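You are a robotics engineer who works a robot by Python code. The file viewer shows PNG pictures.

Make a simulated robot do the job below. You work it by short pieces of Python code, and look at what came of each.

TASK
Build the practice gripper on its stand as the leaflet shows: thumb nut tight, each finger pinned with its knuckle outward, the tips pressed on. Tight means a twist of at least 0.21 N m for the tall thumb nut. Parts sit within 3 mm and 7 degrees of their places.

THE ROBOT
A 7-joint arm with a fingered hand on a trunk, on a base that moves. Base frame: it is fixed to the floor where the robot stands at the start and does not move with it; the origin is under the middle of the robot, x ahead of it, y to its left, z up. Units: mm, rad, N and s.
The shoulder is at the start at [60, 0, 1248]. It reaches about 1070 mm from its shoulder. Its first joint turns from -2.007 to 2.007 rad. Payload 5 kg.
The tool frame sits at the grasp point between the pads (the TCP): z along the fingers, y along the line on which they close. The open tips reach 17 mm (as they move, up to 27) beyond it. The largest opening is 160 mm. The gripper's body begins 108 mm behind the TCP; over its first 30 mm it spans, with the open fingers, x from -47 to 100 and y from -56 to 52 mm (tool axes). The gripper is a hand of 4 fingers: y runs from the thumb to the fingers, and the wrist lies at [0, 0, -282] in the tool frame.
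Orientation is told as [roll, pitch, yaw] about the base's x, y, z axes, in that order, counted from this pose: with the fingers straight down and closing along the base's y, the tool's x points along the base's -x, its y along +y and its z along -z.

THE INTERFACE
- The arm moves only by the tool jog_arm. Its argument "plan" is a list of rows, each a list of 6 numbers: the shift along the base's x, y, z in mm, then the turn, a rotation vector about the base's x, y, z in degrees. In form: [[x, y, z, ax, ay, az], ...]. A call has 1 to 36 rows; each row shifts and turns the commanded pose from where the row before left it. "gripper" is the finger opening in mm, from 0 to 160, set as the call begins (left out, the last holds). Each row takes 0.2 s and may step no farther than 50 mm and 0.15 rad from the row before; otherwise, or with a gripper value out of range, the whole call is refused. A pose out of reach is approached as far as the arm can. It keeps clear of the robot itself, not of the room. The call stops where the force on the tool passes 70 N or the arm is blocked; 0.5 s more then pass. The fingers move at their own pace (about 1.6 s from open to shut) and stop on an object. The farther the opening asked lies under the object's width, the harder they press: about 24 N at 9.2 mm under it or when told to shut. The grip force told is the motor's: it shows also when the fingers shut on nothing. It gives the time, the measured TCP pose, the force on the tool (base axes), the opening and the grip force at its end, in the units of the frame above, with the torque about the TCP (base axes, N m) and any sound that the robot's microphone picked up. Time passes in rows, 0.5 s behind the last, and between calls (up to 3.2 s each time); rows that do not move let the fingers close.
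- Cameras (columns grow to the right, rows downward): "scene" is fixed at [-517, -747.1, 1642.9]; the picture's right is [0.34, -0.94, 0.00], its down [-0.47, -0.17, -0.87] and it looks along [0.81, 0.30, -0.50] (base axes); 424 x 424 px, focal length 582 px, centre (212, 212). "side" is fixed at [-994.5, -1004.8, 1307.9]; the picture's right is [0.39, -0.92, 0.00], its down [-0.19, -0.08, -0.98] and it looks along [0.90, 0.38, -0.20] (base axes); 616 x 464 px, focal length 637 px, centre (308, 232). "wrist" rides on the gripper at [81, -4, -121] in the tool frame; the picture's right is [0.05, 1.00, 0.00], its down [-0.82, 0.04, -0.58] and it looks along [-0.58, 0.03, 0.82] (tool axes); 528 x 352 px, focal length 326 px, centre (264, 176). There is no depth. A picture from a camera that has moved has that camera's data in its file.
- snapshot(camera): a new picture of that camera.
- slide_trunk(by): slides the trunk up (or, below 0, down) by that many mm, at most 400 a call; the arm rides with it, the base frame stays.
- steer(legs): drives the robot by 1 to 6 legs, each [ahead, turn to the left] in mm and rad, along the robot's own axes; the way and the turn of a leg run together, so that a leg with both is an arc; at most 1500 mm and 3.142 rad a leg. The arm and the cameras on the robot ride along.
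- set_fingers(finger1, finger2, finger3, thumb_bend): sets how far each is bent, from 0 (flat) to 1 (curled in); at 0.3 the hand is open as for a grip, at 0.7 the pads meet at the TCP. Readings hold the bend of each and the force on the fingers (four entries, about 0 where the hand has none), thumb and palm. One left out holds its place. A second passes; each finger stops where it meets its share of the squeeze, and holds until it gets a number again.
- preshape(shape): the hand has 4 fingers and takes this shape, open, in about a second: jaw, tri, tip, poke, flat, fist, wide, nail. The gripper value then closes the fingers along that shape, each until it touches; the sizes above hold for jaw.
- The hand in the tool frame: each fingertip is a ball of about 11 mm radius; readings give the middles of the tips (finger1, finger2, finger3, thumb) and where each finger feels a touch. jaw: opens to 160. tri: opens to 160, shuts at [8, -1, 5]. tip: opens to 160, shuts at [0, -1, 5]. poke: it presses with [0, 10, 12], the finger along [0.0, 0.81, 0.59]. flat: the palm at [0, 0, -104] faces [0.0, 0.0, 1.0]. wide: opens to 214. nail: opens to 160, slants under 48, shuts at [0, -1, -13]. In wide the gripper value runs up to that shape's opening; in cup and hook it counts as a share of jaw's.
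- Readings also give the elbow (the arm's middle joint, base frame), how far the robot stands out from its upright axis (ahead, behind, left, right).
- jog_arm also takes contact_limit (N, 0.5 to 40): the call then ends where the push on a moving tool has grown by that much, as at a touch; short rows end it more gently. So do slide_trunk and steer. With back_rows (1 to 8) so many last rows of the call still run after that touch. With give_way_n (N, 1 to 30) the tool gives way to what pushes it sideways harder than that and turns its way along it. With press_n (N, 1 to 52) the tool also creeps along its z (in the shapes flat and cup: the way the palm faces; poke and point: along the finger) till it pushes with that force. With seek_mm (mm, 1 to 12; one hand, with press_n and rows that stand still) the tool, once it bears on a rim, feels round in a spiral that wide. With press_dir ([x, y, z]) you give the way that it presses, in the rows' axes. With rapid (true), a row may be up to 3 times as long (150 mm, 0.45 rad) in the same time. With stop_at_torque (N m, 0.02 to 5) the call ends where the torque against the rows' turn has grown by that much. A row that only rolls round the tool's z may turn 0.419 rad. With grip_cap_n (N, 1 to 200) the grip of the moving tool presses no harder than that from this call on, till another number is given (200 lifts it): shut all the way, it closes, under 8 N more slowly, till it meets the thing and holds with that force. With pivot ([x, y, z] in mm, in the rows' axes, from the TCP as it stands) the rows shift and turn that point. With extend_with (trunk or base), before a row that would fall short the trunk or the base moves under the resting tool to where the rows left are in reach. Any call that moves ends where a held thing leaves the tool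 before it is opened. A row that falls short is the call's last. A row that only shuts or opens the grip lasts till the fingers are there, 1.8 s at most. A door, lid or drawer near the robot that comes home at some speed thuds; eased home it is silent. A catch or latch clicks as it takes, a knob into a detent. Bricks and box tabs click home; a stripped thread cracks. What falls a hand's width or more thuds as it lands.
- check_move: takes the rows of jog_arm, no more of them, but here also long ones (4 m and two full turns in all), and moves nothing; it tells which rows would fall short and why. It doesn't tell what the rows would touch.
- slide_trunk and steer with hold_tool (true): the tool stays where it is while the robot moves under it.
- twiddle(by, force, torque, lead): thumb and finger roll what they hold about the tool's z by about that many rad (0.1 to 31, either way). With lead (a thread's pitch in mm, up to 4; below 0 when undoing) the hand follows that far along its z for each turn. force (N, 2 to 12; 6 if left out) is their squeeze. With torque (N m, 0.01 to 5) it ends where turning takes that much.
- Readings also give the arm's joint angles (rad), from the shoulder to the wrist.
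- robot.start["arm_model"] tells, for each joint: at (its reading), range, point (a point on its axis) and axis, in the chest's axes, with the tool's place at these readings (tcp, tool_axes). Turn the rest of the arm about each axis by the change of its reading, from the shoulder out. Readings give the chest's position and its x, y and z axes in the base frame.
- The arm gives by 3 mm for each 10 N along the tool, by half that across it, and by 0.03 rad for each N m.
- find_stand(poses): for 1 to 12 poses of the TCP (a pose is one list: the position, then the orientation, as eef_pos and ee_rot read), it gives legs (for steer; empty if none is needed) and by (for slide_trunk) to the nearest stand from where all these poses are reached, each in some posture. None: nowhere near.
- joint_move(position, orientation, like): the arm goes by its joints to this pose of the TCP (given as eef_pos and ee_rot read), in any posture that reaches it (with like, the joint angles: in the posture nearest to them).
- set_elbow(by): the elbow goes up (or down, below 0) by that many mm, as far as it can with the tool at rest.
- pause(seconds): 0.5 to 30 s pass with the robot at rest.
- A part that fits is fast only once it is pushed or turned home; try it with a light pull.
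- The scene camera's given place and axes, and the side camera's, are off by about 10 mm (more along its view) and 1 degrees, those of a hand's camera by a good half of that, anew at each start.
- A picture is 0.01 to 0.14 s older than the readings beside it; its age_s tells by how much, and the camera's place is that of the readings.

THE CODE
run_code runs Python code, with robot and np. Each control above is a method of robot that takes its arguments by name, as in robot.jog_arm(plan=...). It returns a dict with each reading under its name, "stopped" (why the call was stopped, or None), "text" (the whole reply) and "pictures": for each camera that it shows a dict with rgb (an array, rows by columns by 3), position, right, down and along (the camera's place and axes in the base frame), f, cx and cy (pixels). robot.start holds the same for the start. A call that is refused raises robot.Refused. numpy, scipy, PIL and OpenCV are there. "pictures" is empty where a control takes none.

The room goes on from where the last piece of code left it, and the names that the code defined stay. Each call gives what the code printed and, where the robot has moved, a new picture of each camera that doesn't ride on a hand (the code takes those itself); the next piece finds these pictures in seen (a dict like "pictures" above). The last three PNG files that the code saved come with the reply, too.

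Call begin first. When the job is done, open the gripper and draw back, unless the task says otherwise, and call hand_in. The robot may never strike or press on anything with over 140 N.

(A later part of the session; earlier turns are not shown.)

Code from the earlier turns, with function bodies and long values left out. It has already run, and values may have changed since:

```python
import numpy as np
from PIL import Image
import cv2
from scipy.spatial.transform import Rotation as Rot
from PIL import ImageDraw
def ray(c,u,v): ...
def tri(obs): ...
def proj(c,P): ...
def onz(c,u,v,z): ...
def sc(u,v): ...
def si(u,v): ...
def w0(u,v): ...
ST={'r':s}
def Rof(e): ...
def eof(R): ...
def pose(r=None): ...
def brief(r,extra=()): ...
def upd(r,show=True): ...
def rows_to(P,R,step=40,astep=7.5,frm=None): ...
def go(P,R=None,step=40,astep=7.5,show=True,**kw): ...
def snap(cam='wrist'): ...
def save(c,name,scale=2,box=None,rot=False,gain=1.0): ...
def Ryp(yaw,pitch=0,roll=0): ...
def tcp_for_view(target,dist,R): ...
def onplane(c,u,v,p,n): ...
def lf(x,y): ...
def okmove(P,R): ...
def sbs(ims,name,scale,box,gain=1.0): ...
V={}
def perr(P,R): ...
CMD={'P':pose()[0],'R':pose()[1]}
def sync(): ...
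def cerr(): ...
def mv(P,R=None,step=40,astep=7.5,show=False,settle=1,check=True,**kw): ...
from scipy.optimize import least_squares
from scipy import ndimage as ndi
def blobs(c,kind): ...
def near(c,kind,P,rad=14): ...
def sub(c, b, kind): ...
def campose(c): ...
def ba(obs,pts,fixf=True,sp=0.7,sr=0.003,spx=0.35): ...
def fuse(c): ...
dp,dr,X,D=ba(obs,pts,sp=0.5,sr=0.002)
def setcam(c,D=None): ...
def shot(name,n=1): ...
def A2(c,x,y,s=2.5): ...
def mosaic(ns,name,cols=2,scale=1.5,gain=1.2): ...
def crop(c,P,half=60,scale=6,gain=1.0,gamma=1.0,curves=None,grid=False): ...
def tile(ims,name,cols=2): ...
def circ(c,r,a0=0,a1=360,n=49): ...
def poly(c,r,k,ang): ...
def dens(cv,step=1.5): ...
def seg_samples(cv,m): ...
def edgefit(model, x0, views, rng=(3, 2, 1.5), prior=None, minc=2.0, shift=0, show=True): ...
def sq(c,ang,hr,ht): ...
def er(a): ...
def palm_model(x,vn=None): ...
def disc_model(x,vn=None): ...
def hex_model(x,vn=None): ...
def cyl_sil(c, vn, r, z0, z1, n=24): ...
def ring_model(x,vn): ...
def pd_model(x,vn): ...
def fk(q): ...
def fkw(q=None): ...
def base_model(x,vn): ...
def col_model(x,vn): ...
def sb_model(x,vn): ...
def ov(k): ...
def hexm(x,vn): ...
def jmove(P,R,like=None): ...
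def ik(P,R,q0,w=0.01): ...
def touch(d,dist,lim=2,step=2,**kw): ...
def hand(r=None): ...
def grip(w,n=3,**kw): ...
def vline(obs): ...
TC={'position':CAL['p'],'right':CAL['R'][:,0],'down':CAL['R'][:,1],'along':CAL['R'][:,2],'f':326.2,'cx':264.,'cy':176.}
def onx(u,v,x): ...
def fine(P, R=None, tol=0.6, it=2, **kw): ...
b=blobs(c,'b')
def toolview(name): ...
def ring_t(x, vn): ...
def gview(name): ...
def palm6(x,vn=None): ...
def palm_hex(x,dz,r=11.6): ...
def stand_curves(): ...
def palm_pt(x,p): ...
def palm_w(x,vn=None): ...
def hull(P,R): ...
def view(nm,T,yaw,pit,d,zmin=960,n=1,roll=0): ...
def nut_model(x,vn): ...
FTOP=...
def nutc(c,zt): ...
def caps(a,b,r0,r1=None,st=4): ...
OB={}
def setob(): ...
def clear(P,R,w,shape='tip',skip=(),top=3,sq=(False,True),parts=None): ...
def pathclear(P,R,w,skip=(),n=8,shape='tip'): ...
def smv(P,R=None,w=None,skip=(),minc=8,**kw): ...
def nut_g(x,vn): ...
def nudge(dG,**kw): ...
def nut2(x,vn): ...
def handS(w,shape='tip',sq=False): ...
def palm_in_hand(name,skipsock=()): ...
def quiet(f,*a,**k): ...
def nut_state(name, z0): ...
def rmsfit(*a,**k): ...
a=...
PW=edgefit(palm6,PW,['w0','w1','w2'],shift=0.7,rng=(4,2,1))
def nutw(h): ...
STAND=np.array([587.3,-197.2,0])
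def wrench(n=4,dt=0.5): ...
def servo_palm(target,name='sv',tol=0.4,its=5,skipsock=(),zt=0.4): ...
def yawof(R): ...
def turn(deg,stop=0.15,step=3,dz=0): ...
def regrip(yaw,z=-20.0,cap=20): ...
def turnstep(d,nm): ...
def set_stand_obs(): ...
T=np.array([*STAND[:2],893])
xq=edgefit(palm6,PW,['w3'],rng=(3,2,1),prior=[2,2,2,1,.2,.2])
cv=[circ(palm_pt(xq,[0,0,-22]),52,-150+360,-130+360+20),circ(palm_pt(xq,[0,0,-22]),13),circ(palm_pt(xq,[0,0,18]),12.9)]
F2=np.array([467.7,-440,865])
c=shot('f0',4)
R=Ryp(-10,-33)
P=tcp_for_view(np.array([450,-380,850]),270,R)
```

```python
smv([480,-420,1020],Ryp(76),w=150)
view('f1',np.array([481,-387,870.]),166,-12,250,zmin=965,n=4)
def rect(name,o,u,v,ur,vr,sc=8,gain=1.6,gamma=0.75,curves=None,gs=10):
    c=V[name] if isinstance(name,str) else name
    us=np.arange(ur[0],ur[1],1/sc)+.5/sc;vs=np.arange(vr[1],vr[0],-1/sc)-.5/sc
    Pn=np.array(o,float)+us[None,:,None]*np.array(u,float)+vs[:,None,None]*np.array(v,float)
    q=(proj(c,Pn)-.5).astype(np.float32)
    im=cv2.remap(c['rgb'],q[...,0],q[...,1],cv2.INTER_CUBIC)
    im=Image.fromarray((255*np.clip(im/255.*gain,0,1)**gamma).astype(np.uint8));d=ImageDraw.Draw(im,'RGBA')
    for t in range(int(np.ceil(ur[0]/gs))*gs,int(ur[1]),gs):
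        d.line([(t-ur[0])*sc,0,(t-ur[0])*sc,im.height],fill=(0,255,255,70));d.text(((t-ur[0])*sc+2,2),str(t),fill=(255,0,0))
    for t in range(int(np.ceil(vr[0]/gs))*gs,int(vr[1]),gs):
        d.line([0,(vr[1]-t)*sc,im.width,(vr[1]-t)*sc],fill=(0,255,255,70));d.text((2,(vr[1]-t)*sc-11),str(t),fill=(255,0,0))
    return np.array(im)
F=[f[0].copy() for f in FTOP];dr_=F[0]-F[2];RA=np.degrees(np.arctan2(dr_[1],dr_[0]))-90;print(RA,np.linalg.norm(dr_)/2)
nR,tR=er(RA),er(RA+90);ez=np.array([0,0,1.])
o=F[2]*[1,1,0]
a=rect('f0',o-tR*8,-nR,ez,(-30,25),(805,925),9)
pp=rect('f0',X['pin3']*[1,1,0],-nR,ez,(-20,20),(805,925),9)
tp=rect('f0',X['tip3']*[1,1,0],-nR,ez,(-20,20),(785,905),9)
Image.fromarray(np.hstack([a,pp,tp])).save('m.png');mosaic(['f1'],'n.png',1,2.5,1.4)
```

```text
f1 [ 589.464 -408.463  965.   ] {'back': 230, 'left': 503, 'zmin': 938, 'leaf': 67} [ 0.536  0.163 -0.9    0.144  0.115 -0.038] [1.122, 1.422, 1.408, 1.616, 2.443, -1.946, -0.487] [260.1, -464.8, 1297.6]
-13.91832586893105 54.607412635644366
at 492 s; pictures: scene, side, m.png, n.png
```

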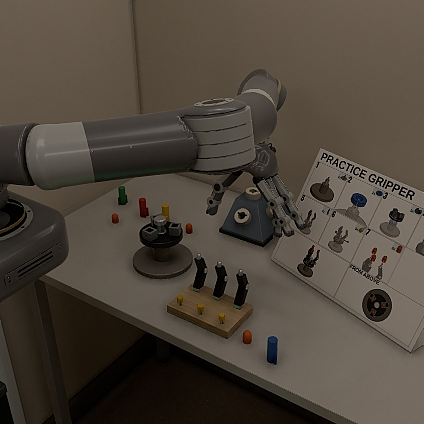

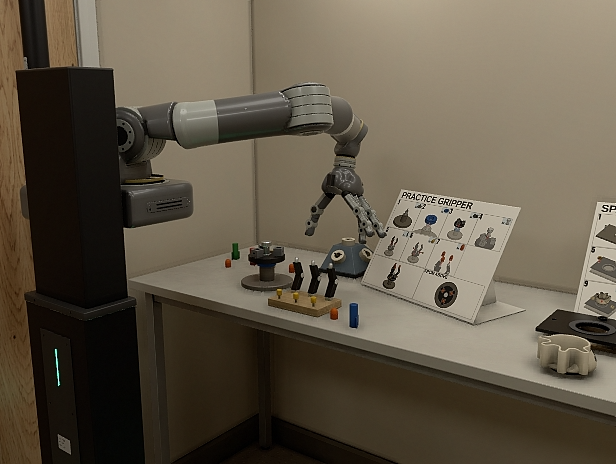

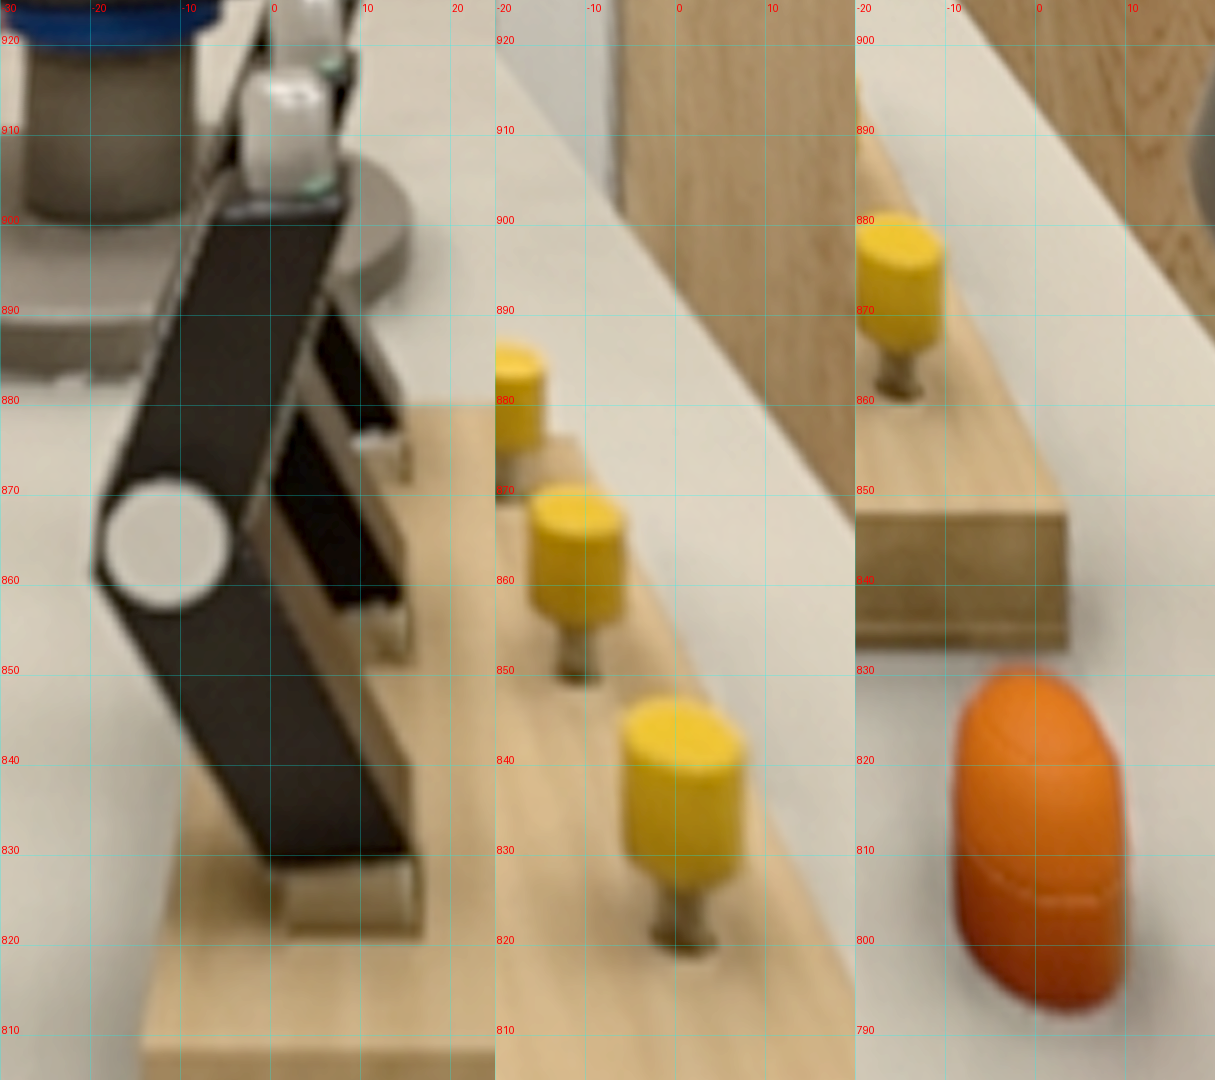

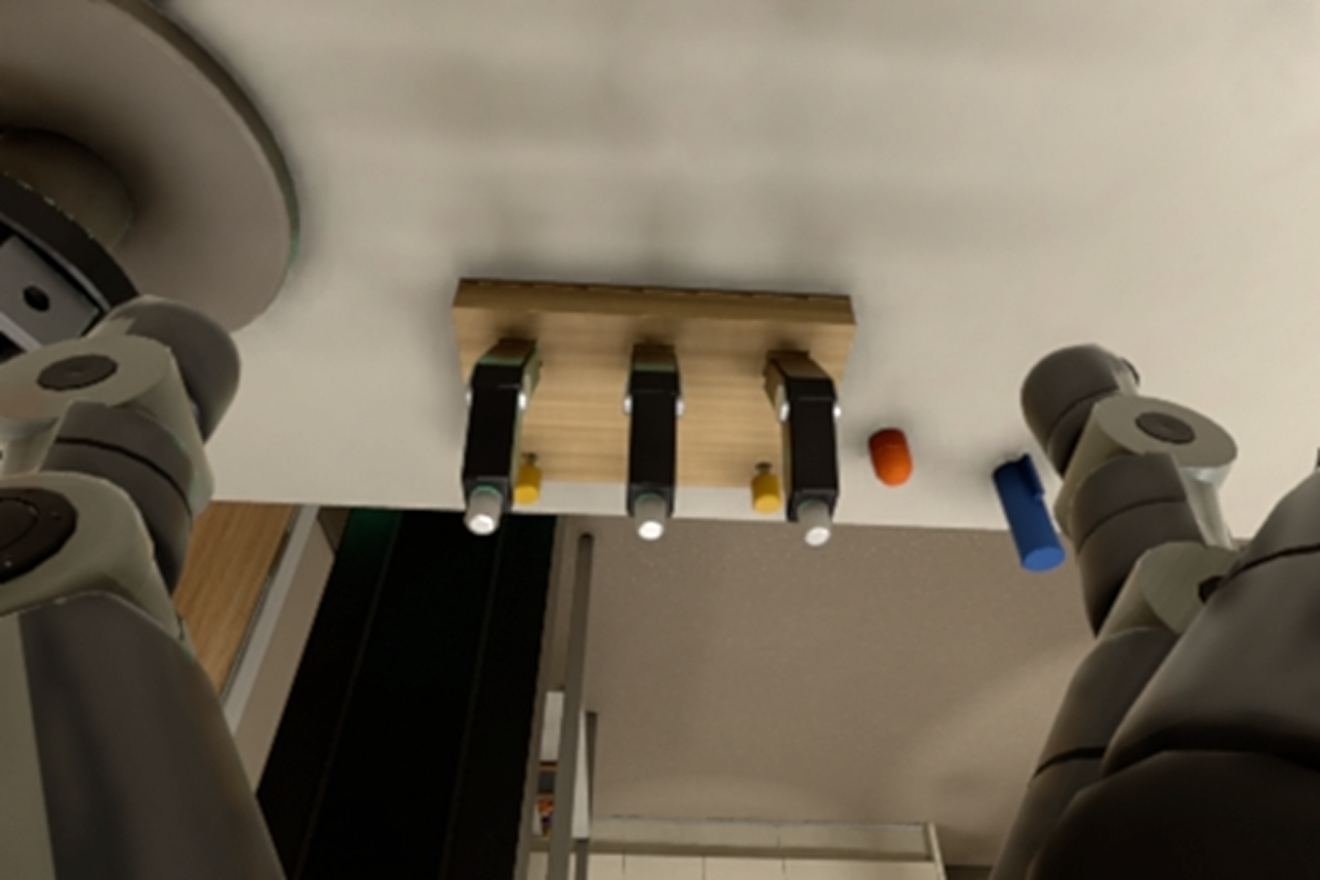

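```python
np.set_printoptions(precision=2)
def finger_obs(tang,th,z0):
    # tang: xy of tang centre, z0: height of the tang's top
    e=er(th);b=np.array([tang[0],tang[1],z0])
    return np.vstack([caps(b-[0,0,8],b,9),caps(b,b+e*20+[0,0,35],10),caps(b+e*20+[0,0,35],b+e*9.5+[0,0,66],10),caps(b+e*8+[0,0,72],b+e*8+[0,0,78],5.5)])
for i in range(3): OB['fin%d'%i]=finger_obs(F[i]-nR*8,RA,829.5)
def Rfin(th,s_):
    a=np.radians(19+1.5*s_);z=er(th)*np.sin(a)-ez*np.cos(a);y=s_*(er(th)*np.cos(a)+ez*np.sin(a));return np.stack([np.cross(y,z),y,z],1)
def Pfin(tang,th,z0,R): return np.array([tang[0],tang[1],z0])+er(th)*12.5+ez*58.5-R@np.array([0,-0.2,5.1])
for s_ in(1,-1):
    R=Rfin(RA,s_)
    for i in range(3): P=Pfin(F[i]-nR*8,RA,829.5,R);print('rack',i,s_,P,clear(P,R,32,skip=('fin%d'%i,)),hull(P,R)['leaf'])
TH=[39.6,159.6,279.6]
for k in range(3): OB['pf%d'%k]=finger_obs(STAND+er(TH[k])*35.8,TH[k],915)
for s_ in(1,-1):
    for k in range(3):
        R=Rfin(TH[k],s_);P=Pfin(STAND+er(TH[k])*35.8,TH[k],915,R);print('sock',k,s_,P,round(yawof(R)%360),clear(P,R,32,skip=('pf%d'%k,)),hull(P,R)['leaf'],robot.check_move(plan=rows_to(P,R,frm=(CMD['P'],CMD['R'])))['text'][:90])
for k in range(3): del OB['pf%d'%k]
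```

```text
rack 0 1 [ 496.8  -334.73  892.85] [(38.5, 'th', 'fin1'), (40.4, 'f2', 'fin1'), (44.0, 'th', 'pin1')] 128
rack 1 1 [ 483.5  -387.47  892.85] [(38.7, 'th', 'fin0'), (39.1, 'th', 'fin2'), (40.2, 'f2', 'fin0')] 111
rack 2 1 [ 470.53 -440.74  892.85] [(38.9, 'th', 'fin1'), (40.8, 'f2', 'fin1'), (44.2, 'th', 'pin3')] 93
rack 0 -1 [ 496.67 -334.7   892.8 ] [(17.5, 'f1', 'pin2'), (21.2, 'f3', 'pin1'), (23.1, 'f1', 'pin1')] 144
rack 1 -1 [ 483.38 -387.44  892.8 ] [(18.0, 'f1', 'pin3'), (19.0, 'f3', 'pin1'), (21.6, 'f3', 'pin2')] 127
rack 2 -1 [ 470.4  -440.71  892.8 ] [(18.8, 'f3', 'pin2'), (21.7, 'f3', 'pin3'), (22.3, 'f1', 'pin3')] 110
sock 0 1 [ 623.28 -167.43  978.35] 310 [(15.1, 'th', 'pf1'), (15.1, 'th', 'pf2'), (25.7, 'th', 'nut')] 234 every row is in reach
fingertips at the last pose, as now bent (base frame): [[691.0, -72.
sock 1 1 [ 543.53 -180.92  978.35] 70 [(15.1, 'th', 'pf0'), (15.1, 'th', 'pf2'), (25.7, 'th', 'nut')] 206 every row is in reach
fingertips at the last pose, as now bent (base frame): [[429.0, -170
sock 2 1 [ 595.09 -243.25  978.35] 190 [(15.1, 'th', 'pf0'), (15.1, 'th', 'pf1'), (25.7, 'th', 'nut')] 140 every row is in reach
fingertips at the last pose, as now bent (base frame): [[643.0, -349
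sock 0 -1 [ 623.19 -167.51  978.3 ] 130 [(2.0, 'f3', 'pf1'), (2.0, 'f1', 'pf2'), (19.0, 'f2', 'pf1')] 215 every row is in reach
fingertips at the last pose, as now bent (base frame): [[547.0, -270
sock 1 -1 [ 543.65 -180.97  978.3 ] 250 [(2.0, 'f3', 'pf2'), (2.0, 'f1', 'pf0'), (19.0, 'f2', 'pf0')] 180 every row is in reach
fingertips at the last pose, as now bent (base frame): [[670.0, -196
sock 2 -1 [ 595.07 -243.12  978.3 ] 10 [(2.0, 'f1', 'pf1'), (2.0, 'f3', 'pf0'), (19.0, 'f2', 'pf1')] 150 every row is in reach
fingertips at the last pose, as now bent (base frame): [[546.0, -127
at 492 s; pictures: scene, side
```

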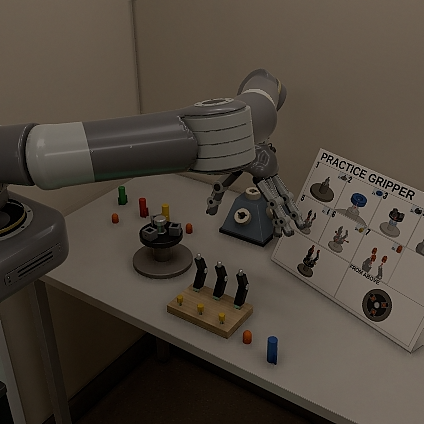

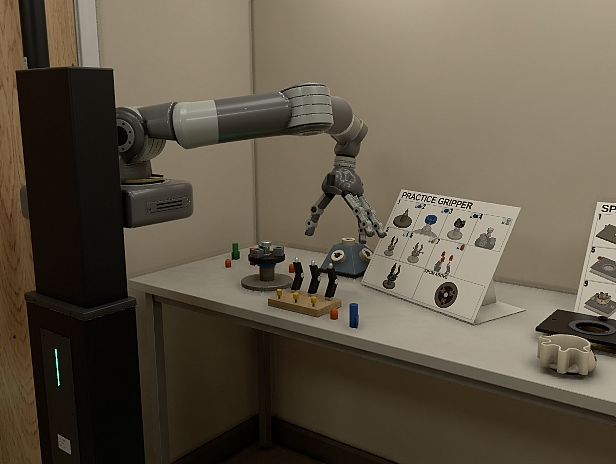

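```python
def rot_to(P,R,sign=None,**kw):
    # turn the long way round if asked, in pieces
    y0,y1=yawof(CMD['R']),yawof(R);d=(y1-y0+180)%360-180
    if sign and d*sign<0: d+=360*sign
    n=int(np.ceil(abs(d)/100)) or 1;P0=CMD['P'].copy();Rs=CMD['R'].copy();P=np.array(P,float)
    T0=Rot.from_euler('z',-y0,degrees=True).as_matrix()@Rs;T1=Rot.from_euler('z',-y1,degrees=True).as_matrix()@R
    rv=Rot.from_matrix(T1@T0.T).as_rotvec()
    for j in range(1,n+1):
        t=j/n;Rj=Rot.from_euler('z',y0+d*t,degrees=True).as_matrix()@Rot.from_rotvec(rv*t).as_matrix()@T0
        r=smv(P0+(P-P0)*t,Rj,**kw)
        if r['stopped']: raise RuntimeError(r['stopped'])
    return r
def st(): print('cerr',cerr(),'q',ST['r']['joint angles'],'elbow',ST['r']['elbow'])
def approach_fin(i,s_=1):
    R=Rfin(RA,s_);P=Pfin(F[i]-nR*8,RA,829.5,R)
    rot_to(P-R[:,2]*90,R,gripper=36);st()
    smv(P-R[:,2]*40,R,step=10);st()
    return P,R
smv([540,-400,1020],Ryp(166),gripper=36)
Pg,Rg=approach_fin(2)
c=shot('g0',3)
def fin_curves(tang,th,z0,side=8):
    e=er(th);t=er(th+90)*side;b=np.array([tang[0],tang[1],z0]);q=lambda r_,z:b+e*r_+ez*z+t
    return [np.array([q(-7,0),q(12.5,35),q(1,71.5),q(15,71.5),q(27.5,35),q(8,0),q(-7,0)]),np.array([q(-6.7,0),q(-6.7,-9),q(6.7,-9),q(6.7,0)]),circ(b+e*8+ez*82,4)]
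tile([crop(c,F[2],110,6,1.8,0.8,fin_curves(F[2]-nR*8,RA,829.5))],'m.png',1)
```

```text
cerr [ 2.37 -0.44  1.65 -0.23  0.04  0.16] q [1.77, 0.801, 1.157, 2.365, 1.909, -0.527, -2.601] elbow [54.2, -372.2, 1504.0]
cerr [ 2.57  0.97  0.09 -0.1   0.07 -0.07] q [1.613, 0.881, 0.997, 2.316, 1.662, -0.485, -2.402] elbow [91.5, -407.2, 1479.4]
at 501 s; pictures: scene, side, m.png
```

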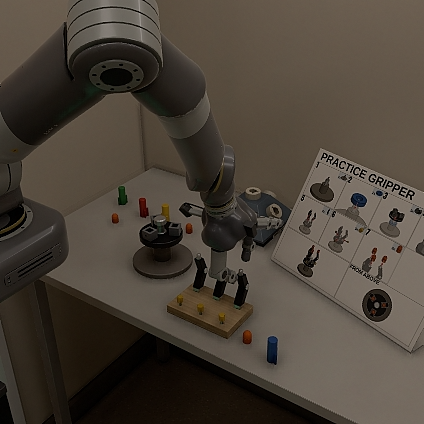

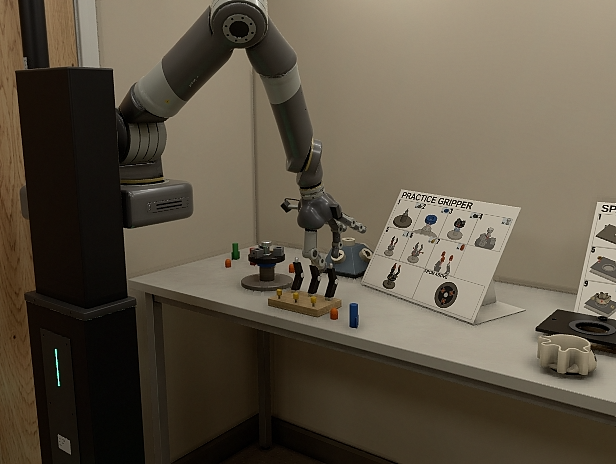

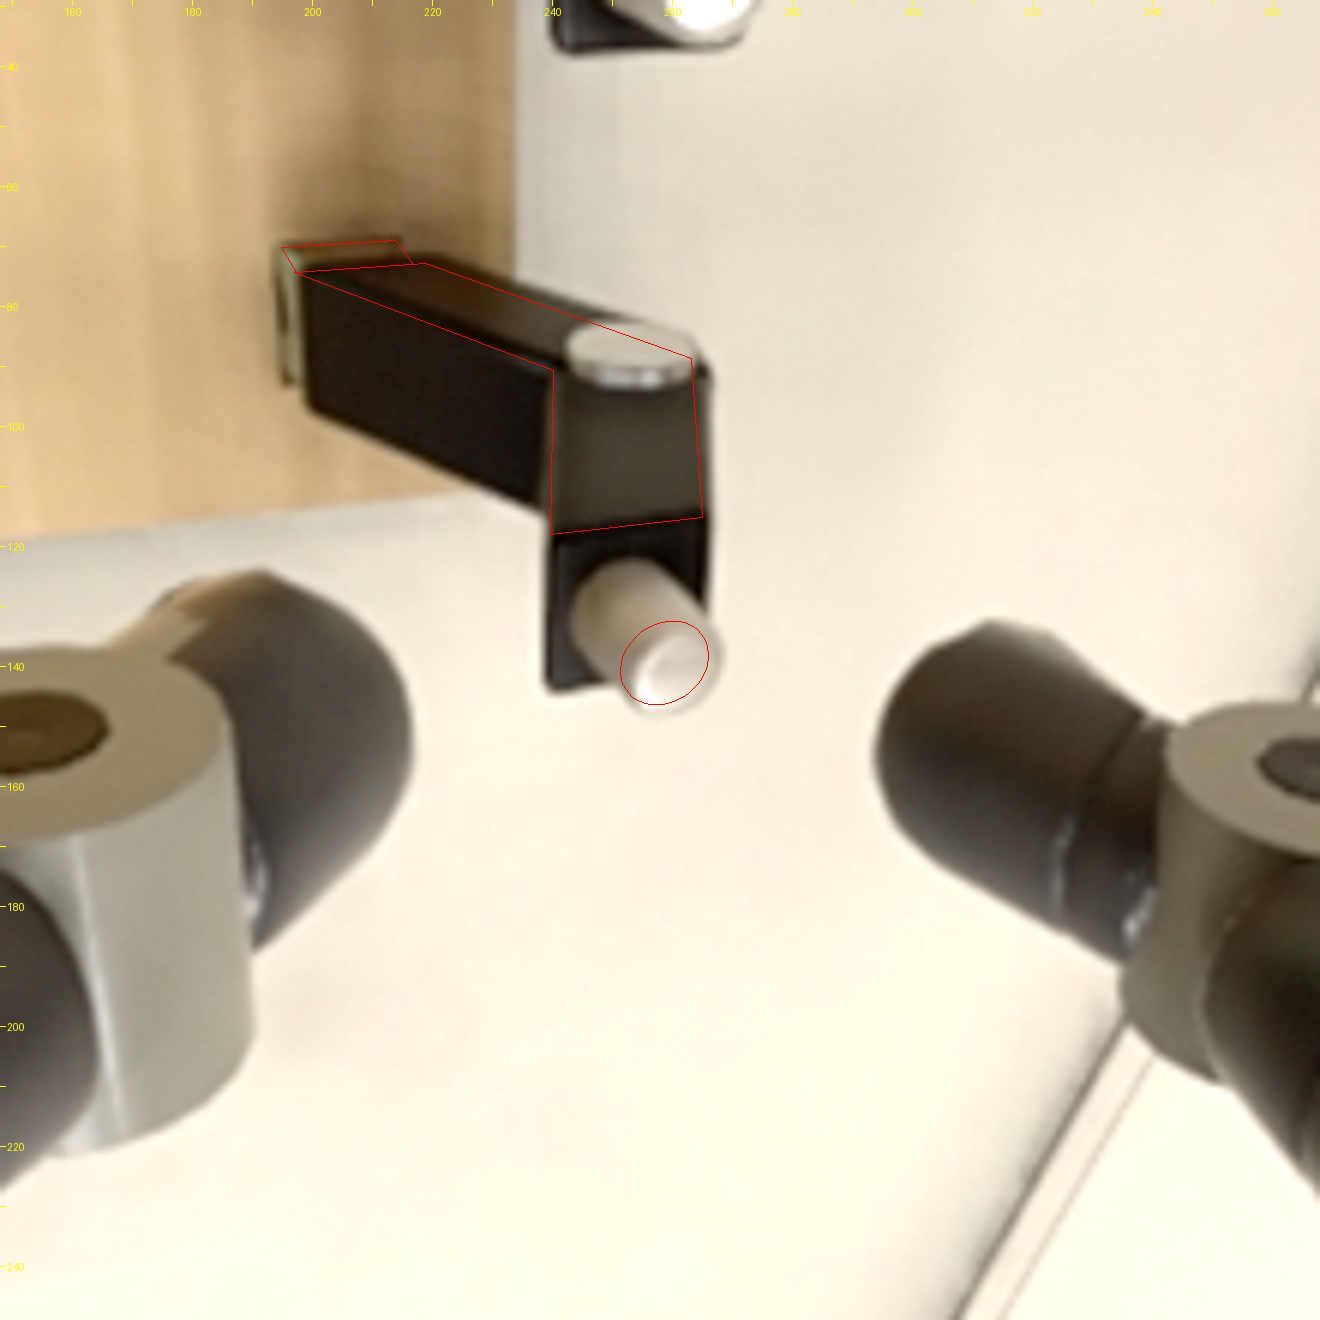

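```python
from scipy.spatial import ConvexHull
BOXF=[(0,1,2,3),(7,6,5,4),(0,4,5,1),(1,5,6,2),(2,6,7,3),(3,7,4,0)]
def prism(r0,h0,z0,r1,h1,z1,w): 
    return np.array([[r0-h0,-w,z0],[r0+h0,-w,z0],[r0+h0,w,z0],[r0-h0,w,z0],[r1-h1,-w,z1],[r1+h1,-w,z1],[r1+h1,w,z1],[r1-h1,w,z1]],float)
FS=np.array([7.6,20,35,7.8,8,71.5,7.2,8,6.7,7.6,26.])  # h0,rk,zk,hk,rt,zt,ht,w, tang hr, tang ht, tang len
def fin_solids(S,tl=None):
    return [prism(0,S[0],0,S[1],S[3],S[2],S[7]),prism(S[1],S[3],S[2],S[4],S[6],S[5],S[7]),prism(0,S[8],-(tl or S[10]),0,S[8],0,S[9])]
def stud_pts(S): return np.vstack([circ([S[4],0,S[5]],5.2,n=13),circ([S[4],0,S[5]+11],5,n=13)])
def knuck_pts(S): 
    a=np.linspace(0,2*np.pi,13);return np.vstack([np.c_[S[1]+7*np.cos(a),np.full(13,y),S[2]+7*np.sin(a)] for y in(-10,10)])
def Rp(x): return Rot.from_rotvec(np.radians([x[4],x[5],0])).as_matrix()@Rot.from_euler('z',x[3],degrees=True).as_matrix()
def inside(poly2,q,m):
    h=ConvexHull(poly2);return ((q@h.equations[:,:2].T+h.equations[:,2]).max(1)<m)
def sil_samples(c,sol,Rw,Pw,extra=(),use=None,st=2.0,skipflat=()):
    cp=Rw.T@(c['position']-Pw);out=[];P2=[proj(c,v@Rw.T+Pw) for v in list(sol)+list(extra)]
    for si,v in enumerate(sol):
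        if use is not None and si not in use: continue
        cen=v.mean(0);ff=[]
        for f in BOXF:
            n=np.cross(v[f[1]]-v[f[0]],v[f[2]]-v[f[1]]);n*=np.sign(n@(v[f[0]]-cen));ff.append(n@(cp-v[f[0]])>0)
        E={}
        for fi,f in enumerate(BOXF):
            for a,b in zip(f,f[1:]+f[:1]): E.setdefault((min(a,b),max(a,b)),[]).append(ff[fi])
        for (a,b),fl in E.items():
            if fl[0]==fl[1]: continue
            if (si,'b') in skipflat and b<4: continue
            L=np.linalg.norm(v[a]-v[b]);ts=np.linspace(2/L,1-2/L,max(2,int(L/st)))
            q=proj(c,(v[a]+ts[:,None]*(v[b]-v[a]))@Rw.T+Pw);ok=np.ones(len(ts),bool)
            for sj,p2 in enumerate(P2):
                if sj!=si: ok&=~inside(p2,q,1.5)
            out+=[(si,a,b,t) for t in ts[ok]]
    return out
def samples_to_curves(sm,sol,Rw,Pw):
    if not sm: return []
    A=np.array([sol[si][a]+t*(sol[si][b]-sol[si][a]) for si,a,b,t in sm]);Dd=np.array([sol[si][b]-sol[si][a] for si,a,b,t in sm])*1e-2
    return [(np.stack([(A-Dd)@Rw.T+Pw,(A+Dd)@Rw.T+Pw]),0)]
_seg=seg_samples
def seg_samples(cv,m):
    if m==0: return (cv[0]+cv[1])/2,cv[1]-cv[0]
    return _seg(cv,m)
def wire(sol,Rw,Pw): return [np.array([v[i] for i in f+f[:1]])@Rw.T+Pw for v in sol for f in BOXF]
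fv=['f0','f1','g0','k0','k4','k7','k3','n0','k9']
x0=[*(F[2]-nR*8)[:2],829.5,RA,0,0]
SM={k:sil_samples(V[k],fin_solids(FS,8),Rp(x0),np.array(x0[:3]),[stud_pts(FS),knuck_pts(FS)],use=(0,1)) for k in fv}
def fm(x,vn):
    S=FS.copy();S[:8]=x[6:];return samples_to_curves(SM[vn],fin_solids(S,8),Rp(x),np.array(x[:3]))
xf=edgefit(fm,np.r_[x0,FS[:8]],fv,shift=0.8,rng=(2.5,1.5,1),prior=[2,2,.5,2,.3,.3]+[1]*8,minc=12)
S=FS.copy();S[:8]=xf[6:]
tile([crop(k,np.r_[F[2][:2],865],62,4,1.8,0.8,wire(fin_solids(S,8.5),Rp(xf),xf[:3])) for k in fv[:6]],'m.png',3)
```

```text
fit [ 462.26 -437.92  829.52  -14.37    0.29   -0.04   10.47   17.59   38.46    7.7     5.25   71.65    7.38    7.78] rms px 0.34 n 443 shifts [ 1.01 -1.05  0.39 -0.97  1.2   0.74  0.46  1.62 -0.35 -0.95  1.64  0.07 -0.43  0.09 -0.78 -1.05 -0.34  0.43]
at 501 s; pictures: m.png
```

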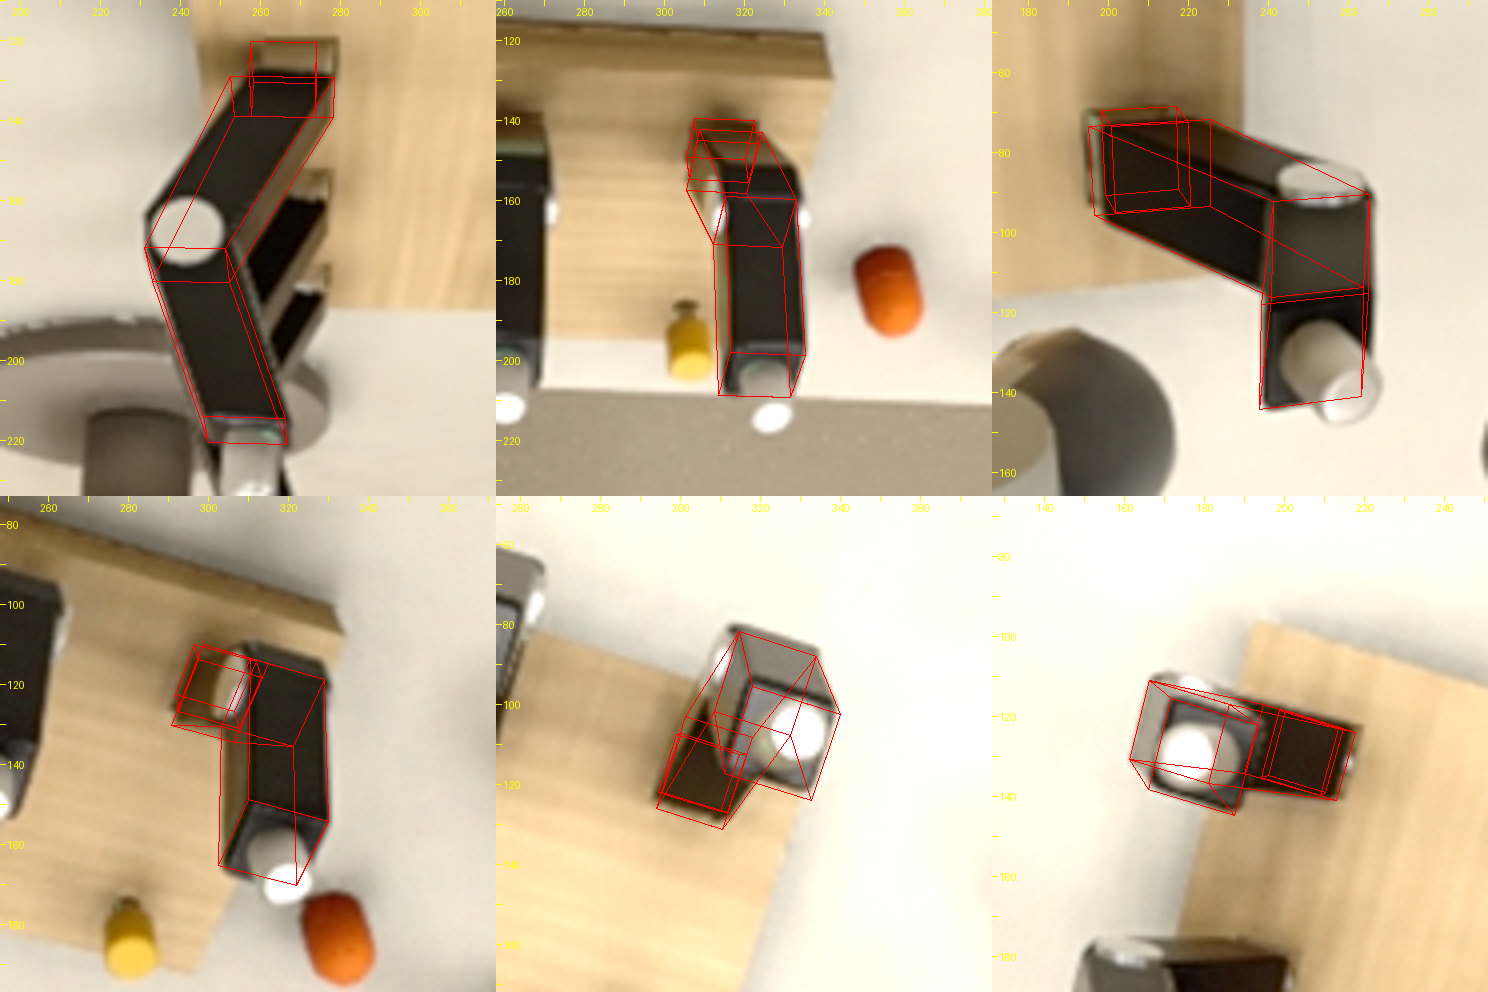

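```python
def settle(P,R=None,tol=0.6,its=3,nm='sv'):
    R=CMD['R'] if R is None else R
    for it in range(its):
        c=shot(nm,1);e=np.array(P)-c['P']
        if np.linalg.norm(e)<tol: break
        mv(CMD['P']+e*0.8,check=False)
        CMD['P']=CMD['P']-e*0.4
    return c
def pick_fin(i,Pg,Rg,tag):
    settle(Pg-Rg[:,2]*40,its=2)
    r=mv(CMD['P']+Rg[:,2]*40,step=5,contact_limit=2.5)
    if r['stopped']: raise RuntimeError('touched')
    c=settle(Pg,nm=tag+'a');c=shot(tag+'a',2);print('at grasp',c['P']-Pg)
    return c
c=pick_fin(2,Pg,Rg,'g1')
im0=crop(c,[255,130],90,4,1.8,0.8,fin_curves(F[2]-nR*8,RA,829.5))
grip(0,n=8,grip_cap_n=14);c=shot('g1b',2);im1=crop(c,[255,130],90,4,1.8,0.8,fin_curves(F[2]-nR*8,RA,829.5))
tile([im0,im1],'m.png',2)
```

```text
at grasp [-0.54 -0.07 -0.04]
t 507.6 pos [469.7, -440.8, 892.8] rot [0.361, -0.002, -1.816] F [-0.2, 0.5, -0.4] M [0.0, -0.03, -0.03] w 12.6 ff 14.3 stop None
  w 12.6 ff 14.3 [0.0, 12.1, 0.0, 0.0, 12.0, 0.0] tips [[29.7, 94.9, 4.2], [0.2, 15.3, 6.4], [-30.5, 101.2, 2.7], [0.6, -18.6, 4.4]] touch [None, [-0.2, 7.2, 5.8], None, [-0.2, -8.8, 3.6]] sound None
at 508 s; pictures: scene, side, m.png
```

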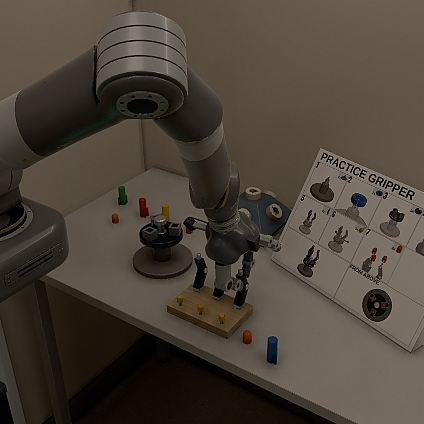

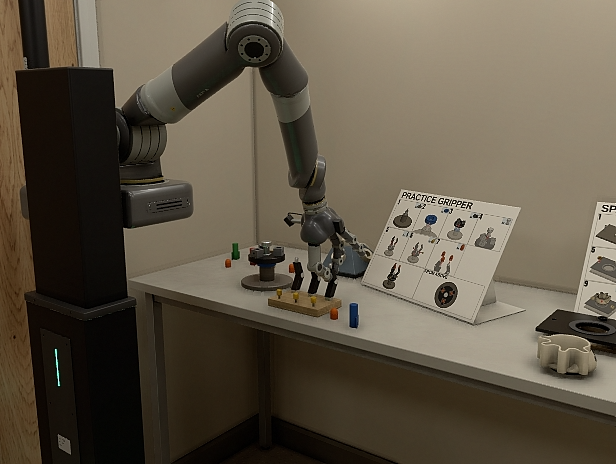

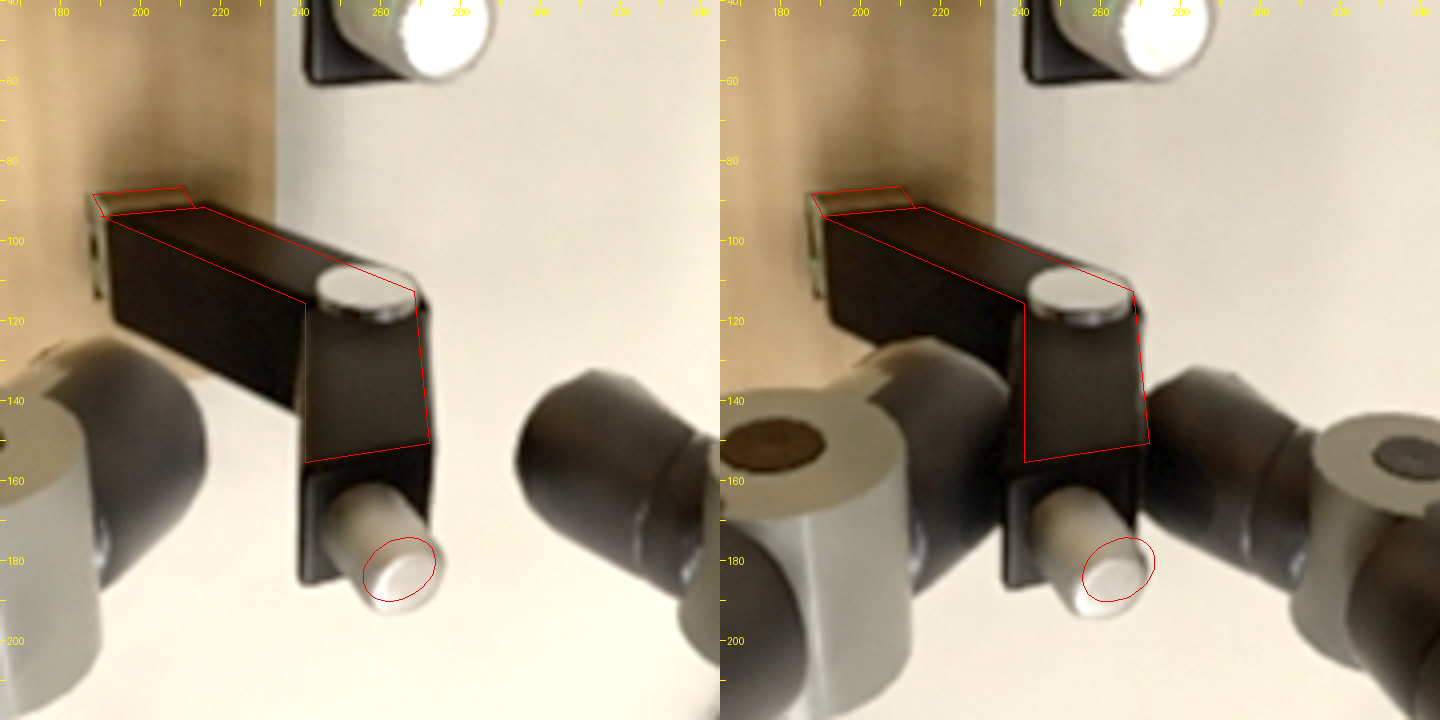

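```python
r=mv(CMD['P']+[0,0,28],step=3,contact_limit=5);hand();brief(r)
r=mv(CMD['P']+[0,0,100],step=12);hand()
r=mv(CMD['P']+[60,60,10],step=15);print(wrench(2))
c=shot('g2',4)
s_=snap('side');sc_=snap('scene')
Image.fromarray(np.hstack([crop(c,[225,115],60,7,1.6,0.8),crop(s_,c['P']-[0,0,45],30,14,1.2)[:840,:700]])).save('m.png')
```

```text
w 12.6 ff 13.6 [0.0, 12.0, 0.1, 0.0, 12.2, 0.0] tips [[29.7, 94.9, 4.2], [0.2, 15.3, 6.4], [-29.3, 94.7, 3.9], [0.6, -18.6, 4.4]] touch [None, [0.7, 7.5, 5.9], None, [0.1, -9.1, 4.2]] sound None
t 510.0 pos [469.3, -441.6, 923.3] rot [0.361, -0.002, -1.816] F [0.1, 0.8, -1.0] M [0.0, 0.05, 0.01] w 12.6 ff 13.6 stop None
  w 12.6 ff 14.2 [0.0, 12.1, 0.1, 0.0, 12.1, 0.0] tips [[29.7, 94.9, 4.2], [0.2, 15.3, 6.4], [-29.3, 94.7, 3.9], [0.6, -18.6, 4.4]] touch [None, [0.6, 7.1, 6.4], None, [0.2, -9.6, 4.0]] sound None
(array([ 0.15, -0.02, -0.5 ]), array([-0.01,  0.03,  0.01]))
at 515 s; pictures: scene, side, m.png
```

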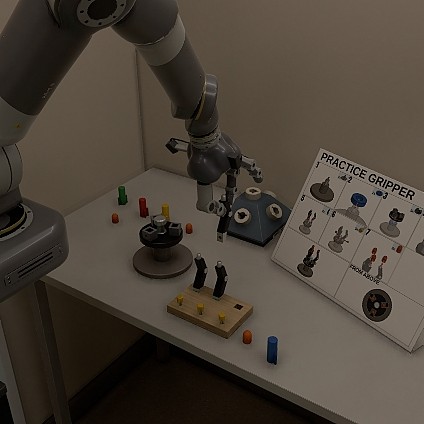

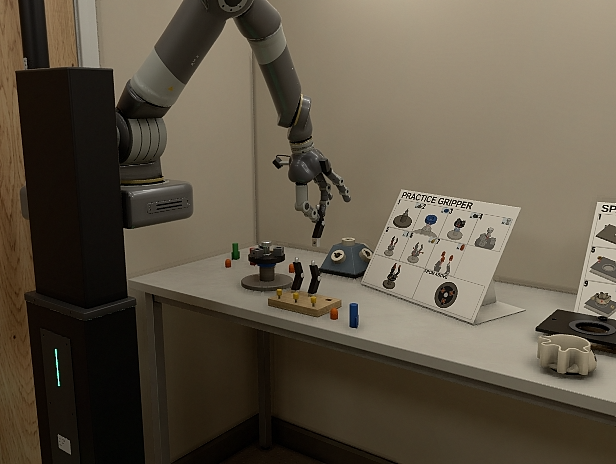

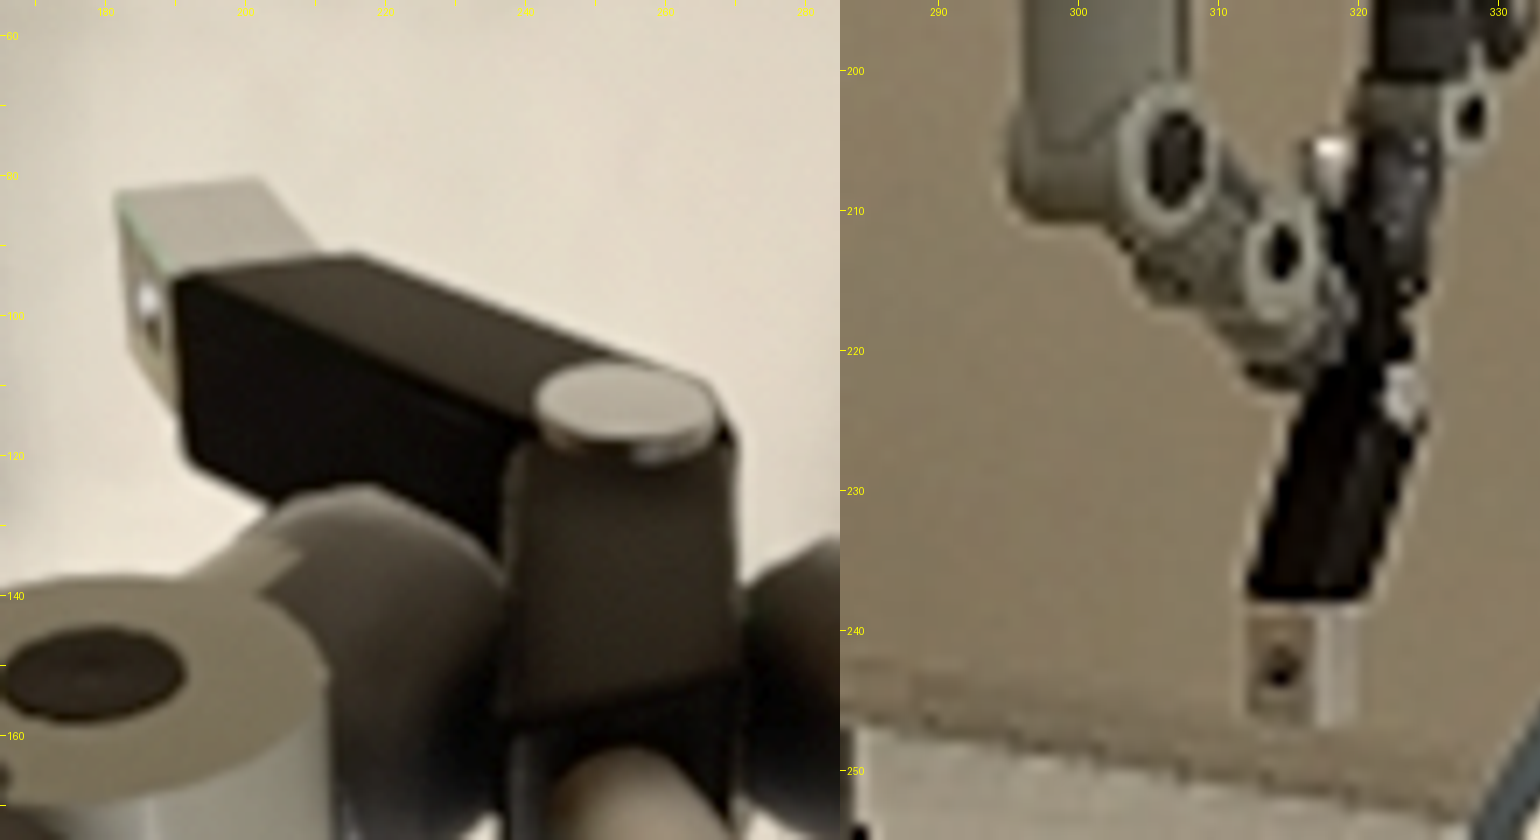

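```python
RF0=Rfin(0,1)   # tool axes in a frame where the finger's radial is x and up is z
def fview(name):
    c={k:(RF0@v if isinstance(v,np.ndarray) else v) for k,v in TC.items()};c['rgb']=V[name]['rgb'];V['F'+name]=c;return 'F'+name
c=V[fview('g2')];print(c['position'])
for L in (21,23,25): print(L,[onz(c,*uv,-63.35-L) for uv in [(181.3,82.0),(201.8,80.2),(183.3,104.5)]])
print([onz(c,*uv,-63.35) for uv in [(189.6,94.5),(211,91.3)]])
```

```text
[-44.75  80.01 118.75]
21 [array([-19.36,   8.31, -84.35]), array([ -6.56,   8.51, -84.35]), array([-19.48,  -6.51, -84.35])]
23 [array([-19.11,   7.6 , -86.35]), array([ -6.19,   7.81, -86.35]), array([-19.23,  -7.36, -86.35])]
25 [array([-18.86,   6.89, -88.35]), array([ -5.81,   7.1 , -88.35]), array([-18.98,  -8.21, -88.35])]
[array([-18.01,   8.12, -63.35]), array([ -5.52,   8.96, -63.35])]
at 515 s; pictures: none, as the robot has not moved
```

```python
import inspect
def edgefit(model,x0,views,rng=(3,2,1.5),prior=None,minc=2.0,shift=0,show=True):
    x=np.array(x0,float);x0=x.copy();nv=len(views);sh=np.zeros((nv,2))
    IM={vn:[ndi.spline_filter(V[vn]['rgb'][...,k].astype(float),order=3) for k in range(3)] for vn in views}
    for rg in rng:
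        data=[]
        for iv,vn in enumerate(views):
            c=V[vn];h,w_=c['rgb'].shape[:2]
            S=[seg_samples(cv,m) for cv,m in model(x,vn)];Pn=np.concatenate([a for a,b in S]);Tn=np.concatenate([b for a,b in S])
            uv=proj(c,Pn);t=proj(c,Pn+Tn*1e-3)-uv;t/=np.linalg.norm(t,axis=1)[:,None]+1e-12;nrm=np.stack([-t[:,1],t[:,0]],1);uv=uv+sh[iv]
            ss=np.arange(-rg,rg+.01,0.1)
            def samp(o): 
                q=uv[:,None,:]+nrm[:,None,:]*(ss[None,:,None]+o)-.5
                return np.stack([ndi.map_coordinates(IM[vn][k],[q[...,1],q[...,0]],order=3,mode='nearest',prefilter=False) for k in range(3)],-1)
            g=np.linalg.norm(samp(.6)-samp(-.6),axis=-1);j=g.argmax(1);gm=g.max(1)
            ok=(j>0)&(j<len(ss)-1)&(gm>minc)&(uv[:,0]>3)&(uv[:,0]<w_-3)&(uv[:,1]>3)&(uv[:,1]<h-3)
            if c.get('mask') is not None: ok&=~c['mask'][np.clip(uv[:,1].astype(int),0,h-1),np.clip(uv[:,0].astype(int),0,w_-1)]
            data.append((vn,ok,uv+nrm*ss[j][:,None],nrm,np.minimum(gm/15,1)))
        def res(y):
            xx=y[:len(x)];s_=y[len(x):].reshape(-1,2);out=[]
            for iv,(vn,ok,e,nrm,w) in enumerate(data):
                Pn=np.concatenate([seg_samples(cv,m)[0] for cv,m in model(xx,vn)])
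                out.append(((((proj(V[vn],Pn)+s_[iv]-e)*nrm).sum(1))*w)[ok]/0.3)
            out.append(s_.ravel()/max(shift,1e-3))
            if prior is not None: out.append((xx-x0)/np.array(prior))
            return np.concatenate(out)
        so=least_squares(res,np.r_[x,sh.ravel()],loss='soft_l1',diff_step=None);x=so.x[:len(x)];sh=so.x[len(x):].reshape(-1,2)
    ST['fit']=(round(float(np.sqrt(np.mean(so.fun**2))*.3),2),len(so.fun))
    if show: print('fit',x,'rms px',ST['fit'][0],'n',len(so.fun),'shifts',sh.ravel() if shift else '')
    return x
def paint(mask,c,S,grow=2):
    d=(S[:,:3]-c['position'])@c['along'];uv=proj(c,S[:,:3])
    for (u,v),z,r_ in zip(uv,d,S[:,3]):
        if z>25: cv2.circle(mask,(int(u),int(v)),int(r_*c['f']/z+grow),1,-1)
def frameview(name,M,held=None,occl=()):
    w=V[name];c={k:(M@v if isinstance(v,np.ndarray) else v) for k,v in TC.items()};c['rgb']=w['rgb']
    m=np.zeros((352,528),np.uint8);tp=w['tips'];H=handS(max(tp[1,1]-tp[3,1]-23,0),'tip',tp[0,1]<110)
    for k in('f1','f2','f3','th'): paint(m,TC,H[k],3)
    if held is not None: paint(m,c,held)
    for k in occl:
        if k in OB: paint(m,w,OB[k])
    c['mask']=m>0;c['Rg']=w['R']@M.T;V['H'+name]=c;return 'H'+name
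def palm_in(name,M,held=None,occl=('nut','pf0','pf1','pf2'),socks=(0,1,2)):
    hv=frameview(name,M,held,occl);c=V[name];Rg=V[hv]['Rg'];p_=Rg.T@(PW[:3]-c['P'])
    Rq=Rg.T@Rp(PW);up=Rq[:,2];x0=np.array([*p_,np.degrees(np.arctan2(Rq[1,0],Rq[0,0])),np.degrees(-up[1]),np.degrees(up[0])])
    m=lambda x,vn:[q for i,q in enumerate(palm6(x)) if i//2 in socks]
    x=edgefit(m,x0,[hv],rng=(4,2,1),prior=[2,2,1,1,.3,.3],show=False);ST['pred']=x0
    return x,hv
PW=np.array([587.3,-197.1,911.4,39.6,0,0])
HELDF=finger_obs([-12.5,0],0,-63.35);HELDF=np.vstack([HELDF,caps([-12.7,0,-63],[-12.7,0,-80],9.5)])
def over_socket(k,foot,gap=8):
    R=Rfin(TH[k],1);Rg=R@RF0.T
    return STAND+er(TH[k])*35.8+ez*(PW[2]+gap)-Rg@np.array(foot),R
foot=np.array([-12.7,0.15,-86.35])
P,R=over_socket(0,foot);print(P)
rot_to(P+[0,0,35],R);st()
r=mv(P,step=6,contact_limit=3);st()
c=shot('g3',3);xq,hv=palm_in('g3',RF0,HELDF);print(ST['pred'],xq,ST['fit'])
def sock_pt(x,k,dz=0): return np.array(x[:3])+Rp(x)@(er(120*k)*35.8+ez*dz)
print('socket',sock_pt(xq,0),'foot',foot)
tile([crop(hv,[200,110],105,7,1.8,0.8,[c for c,m in palm6(xq)]+[sq(foot,0,6.45,7.5)])],'m.png',1)
```

```text
[ 624.77 -166.4  1005.75]
cerr [-2.17 -0.5   0.75  0.08 -0.1  -0.08] q [1.194, 1.147, 1.517, 2.203, 2.182, -1.084, -2.843] elbow [231.1, -441.4, 1403.4]
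cerr [-0.27 -0.1  -0.95 -0.04 -0.05 -0.19] q [1.166, 1.189, 1.436, 2.211, 2.072, -1.031, -2.822] elbow [238.1, -449.7, 1387.2]
[-48.78   0.24 -93.82   0.23  -0.02   0.04] [-48.22  -1.66 -93.57   0.3   -0.29   0.12] (0.28, 94)
socket [-12.42  -1.47 -93.64] foot [-12.7    0.15 -86.35]
at 519 s; pictures: scene, side, m.png
```

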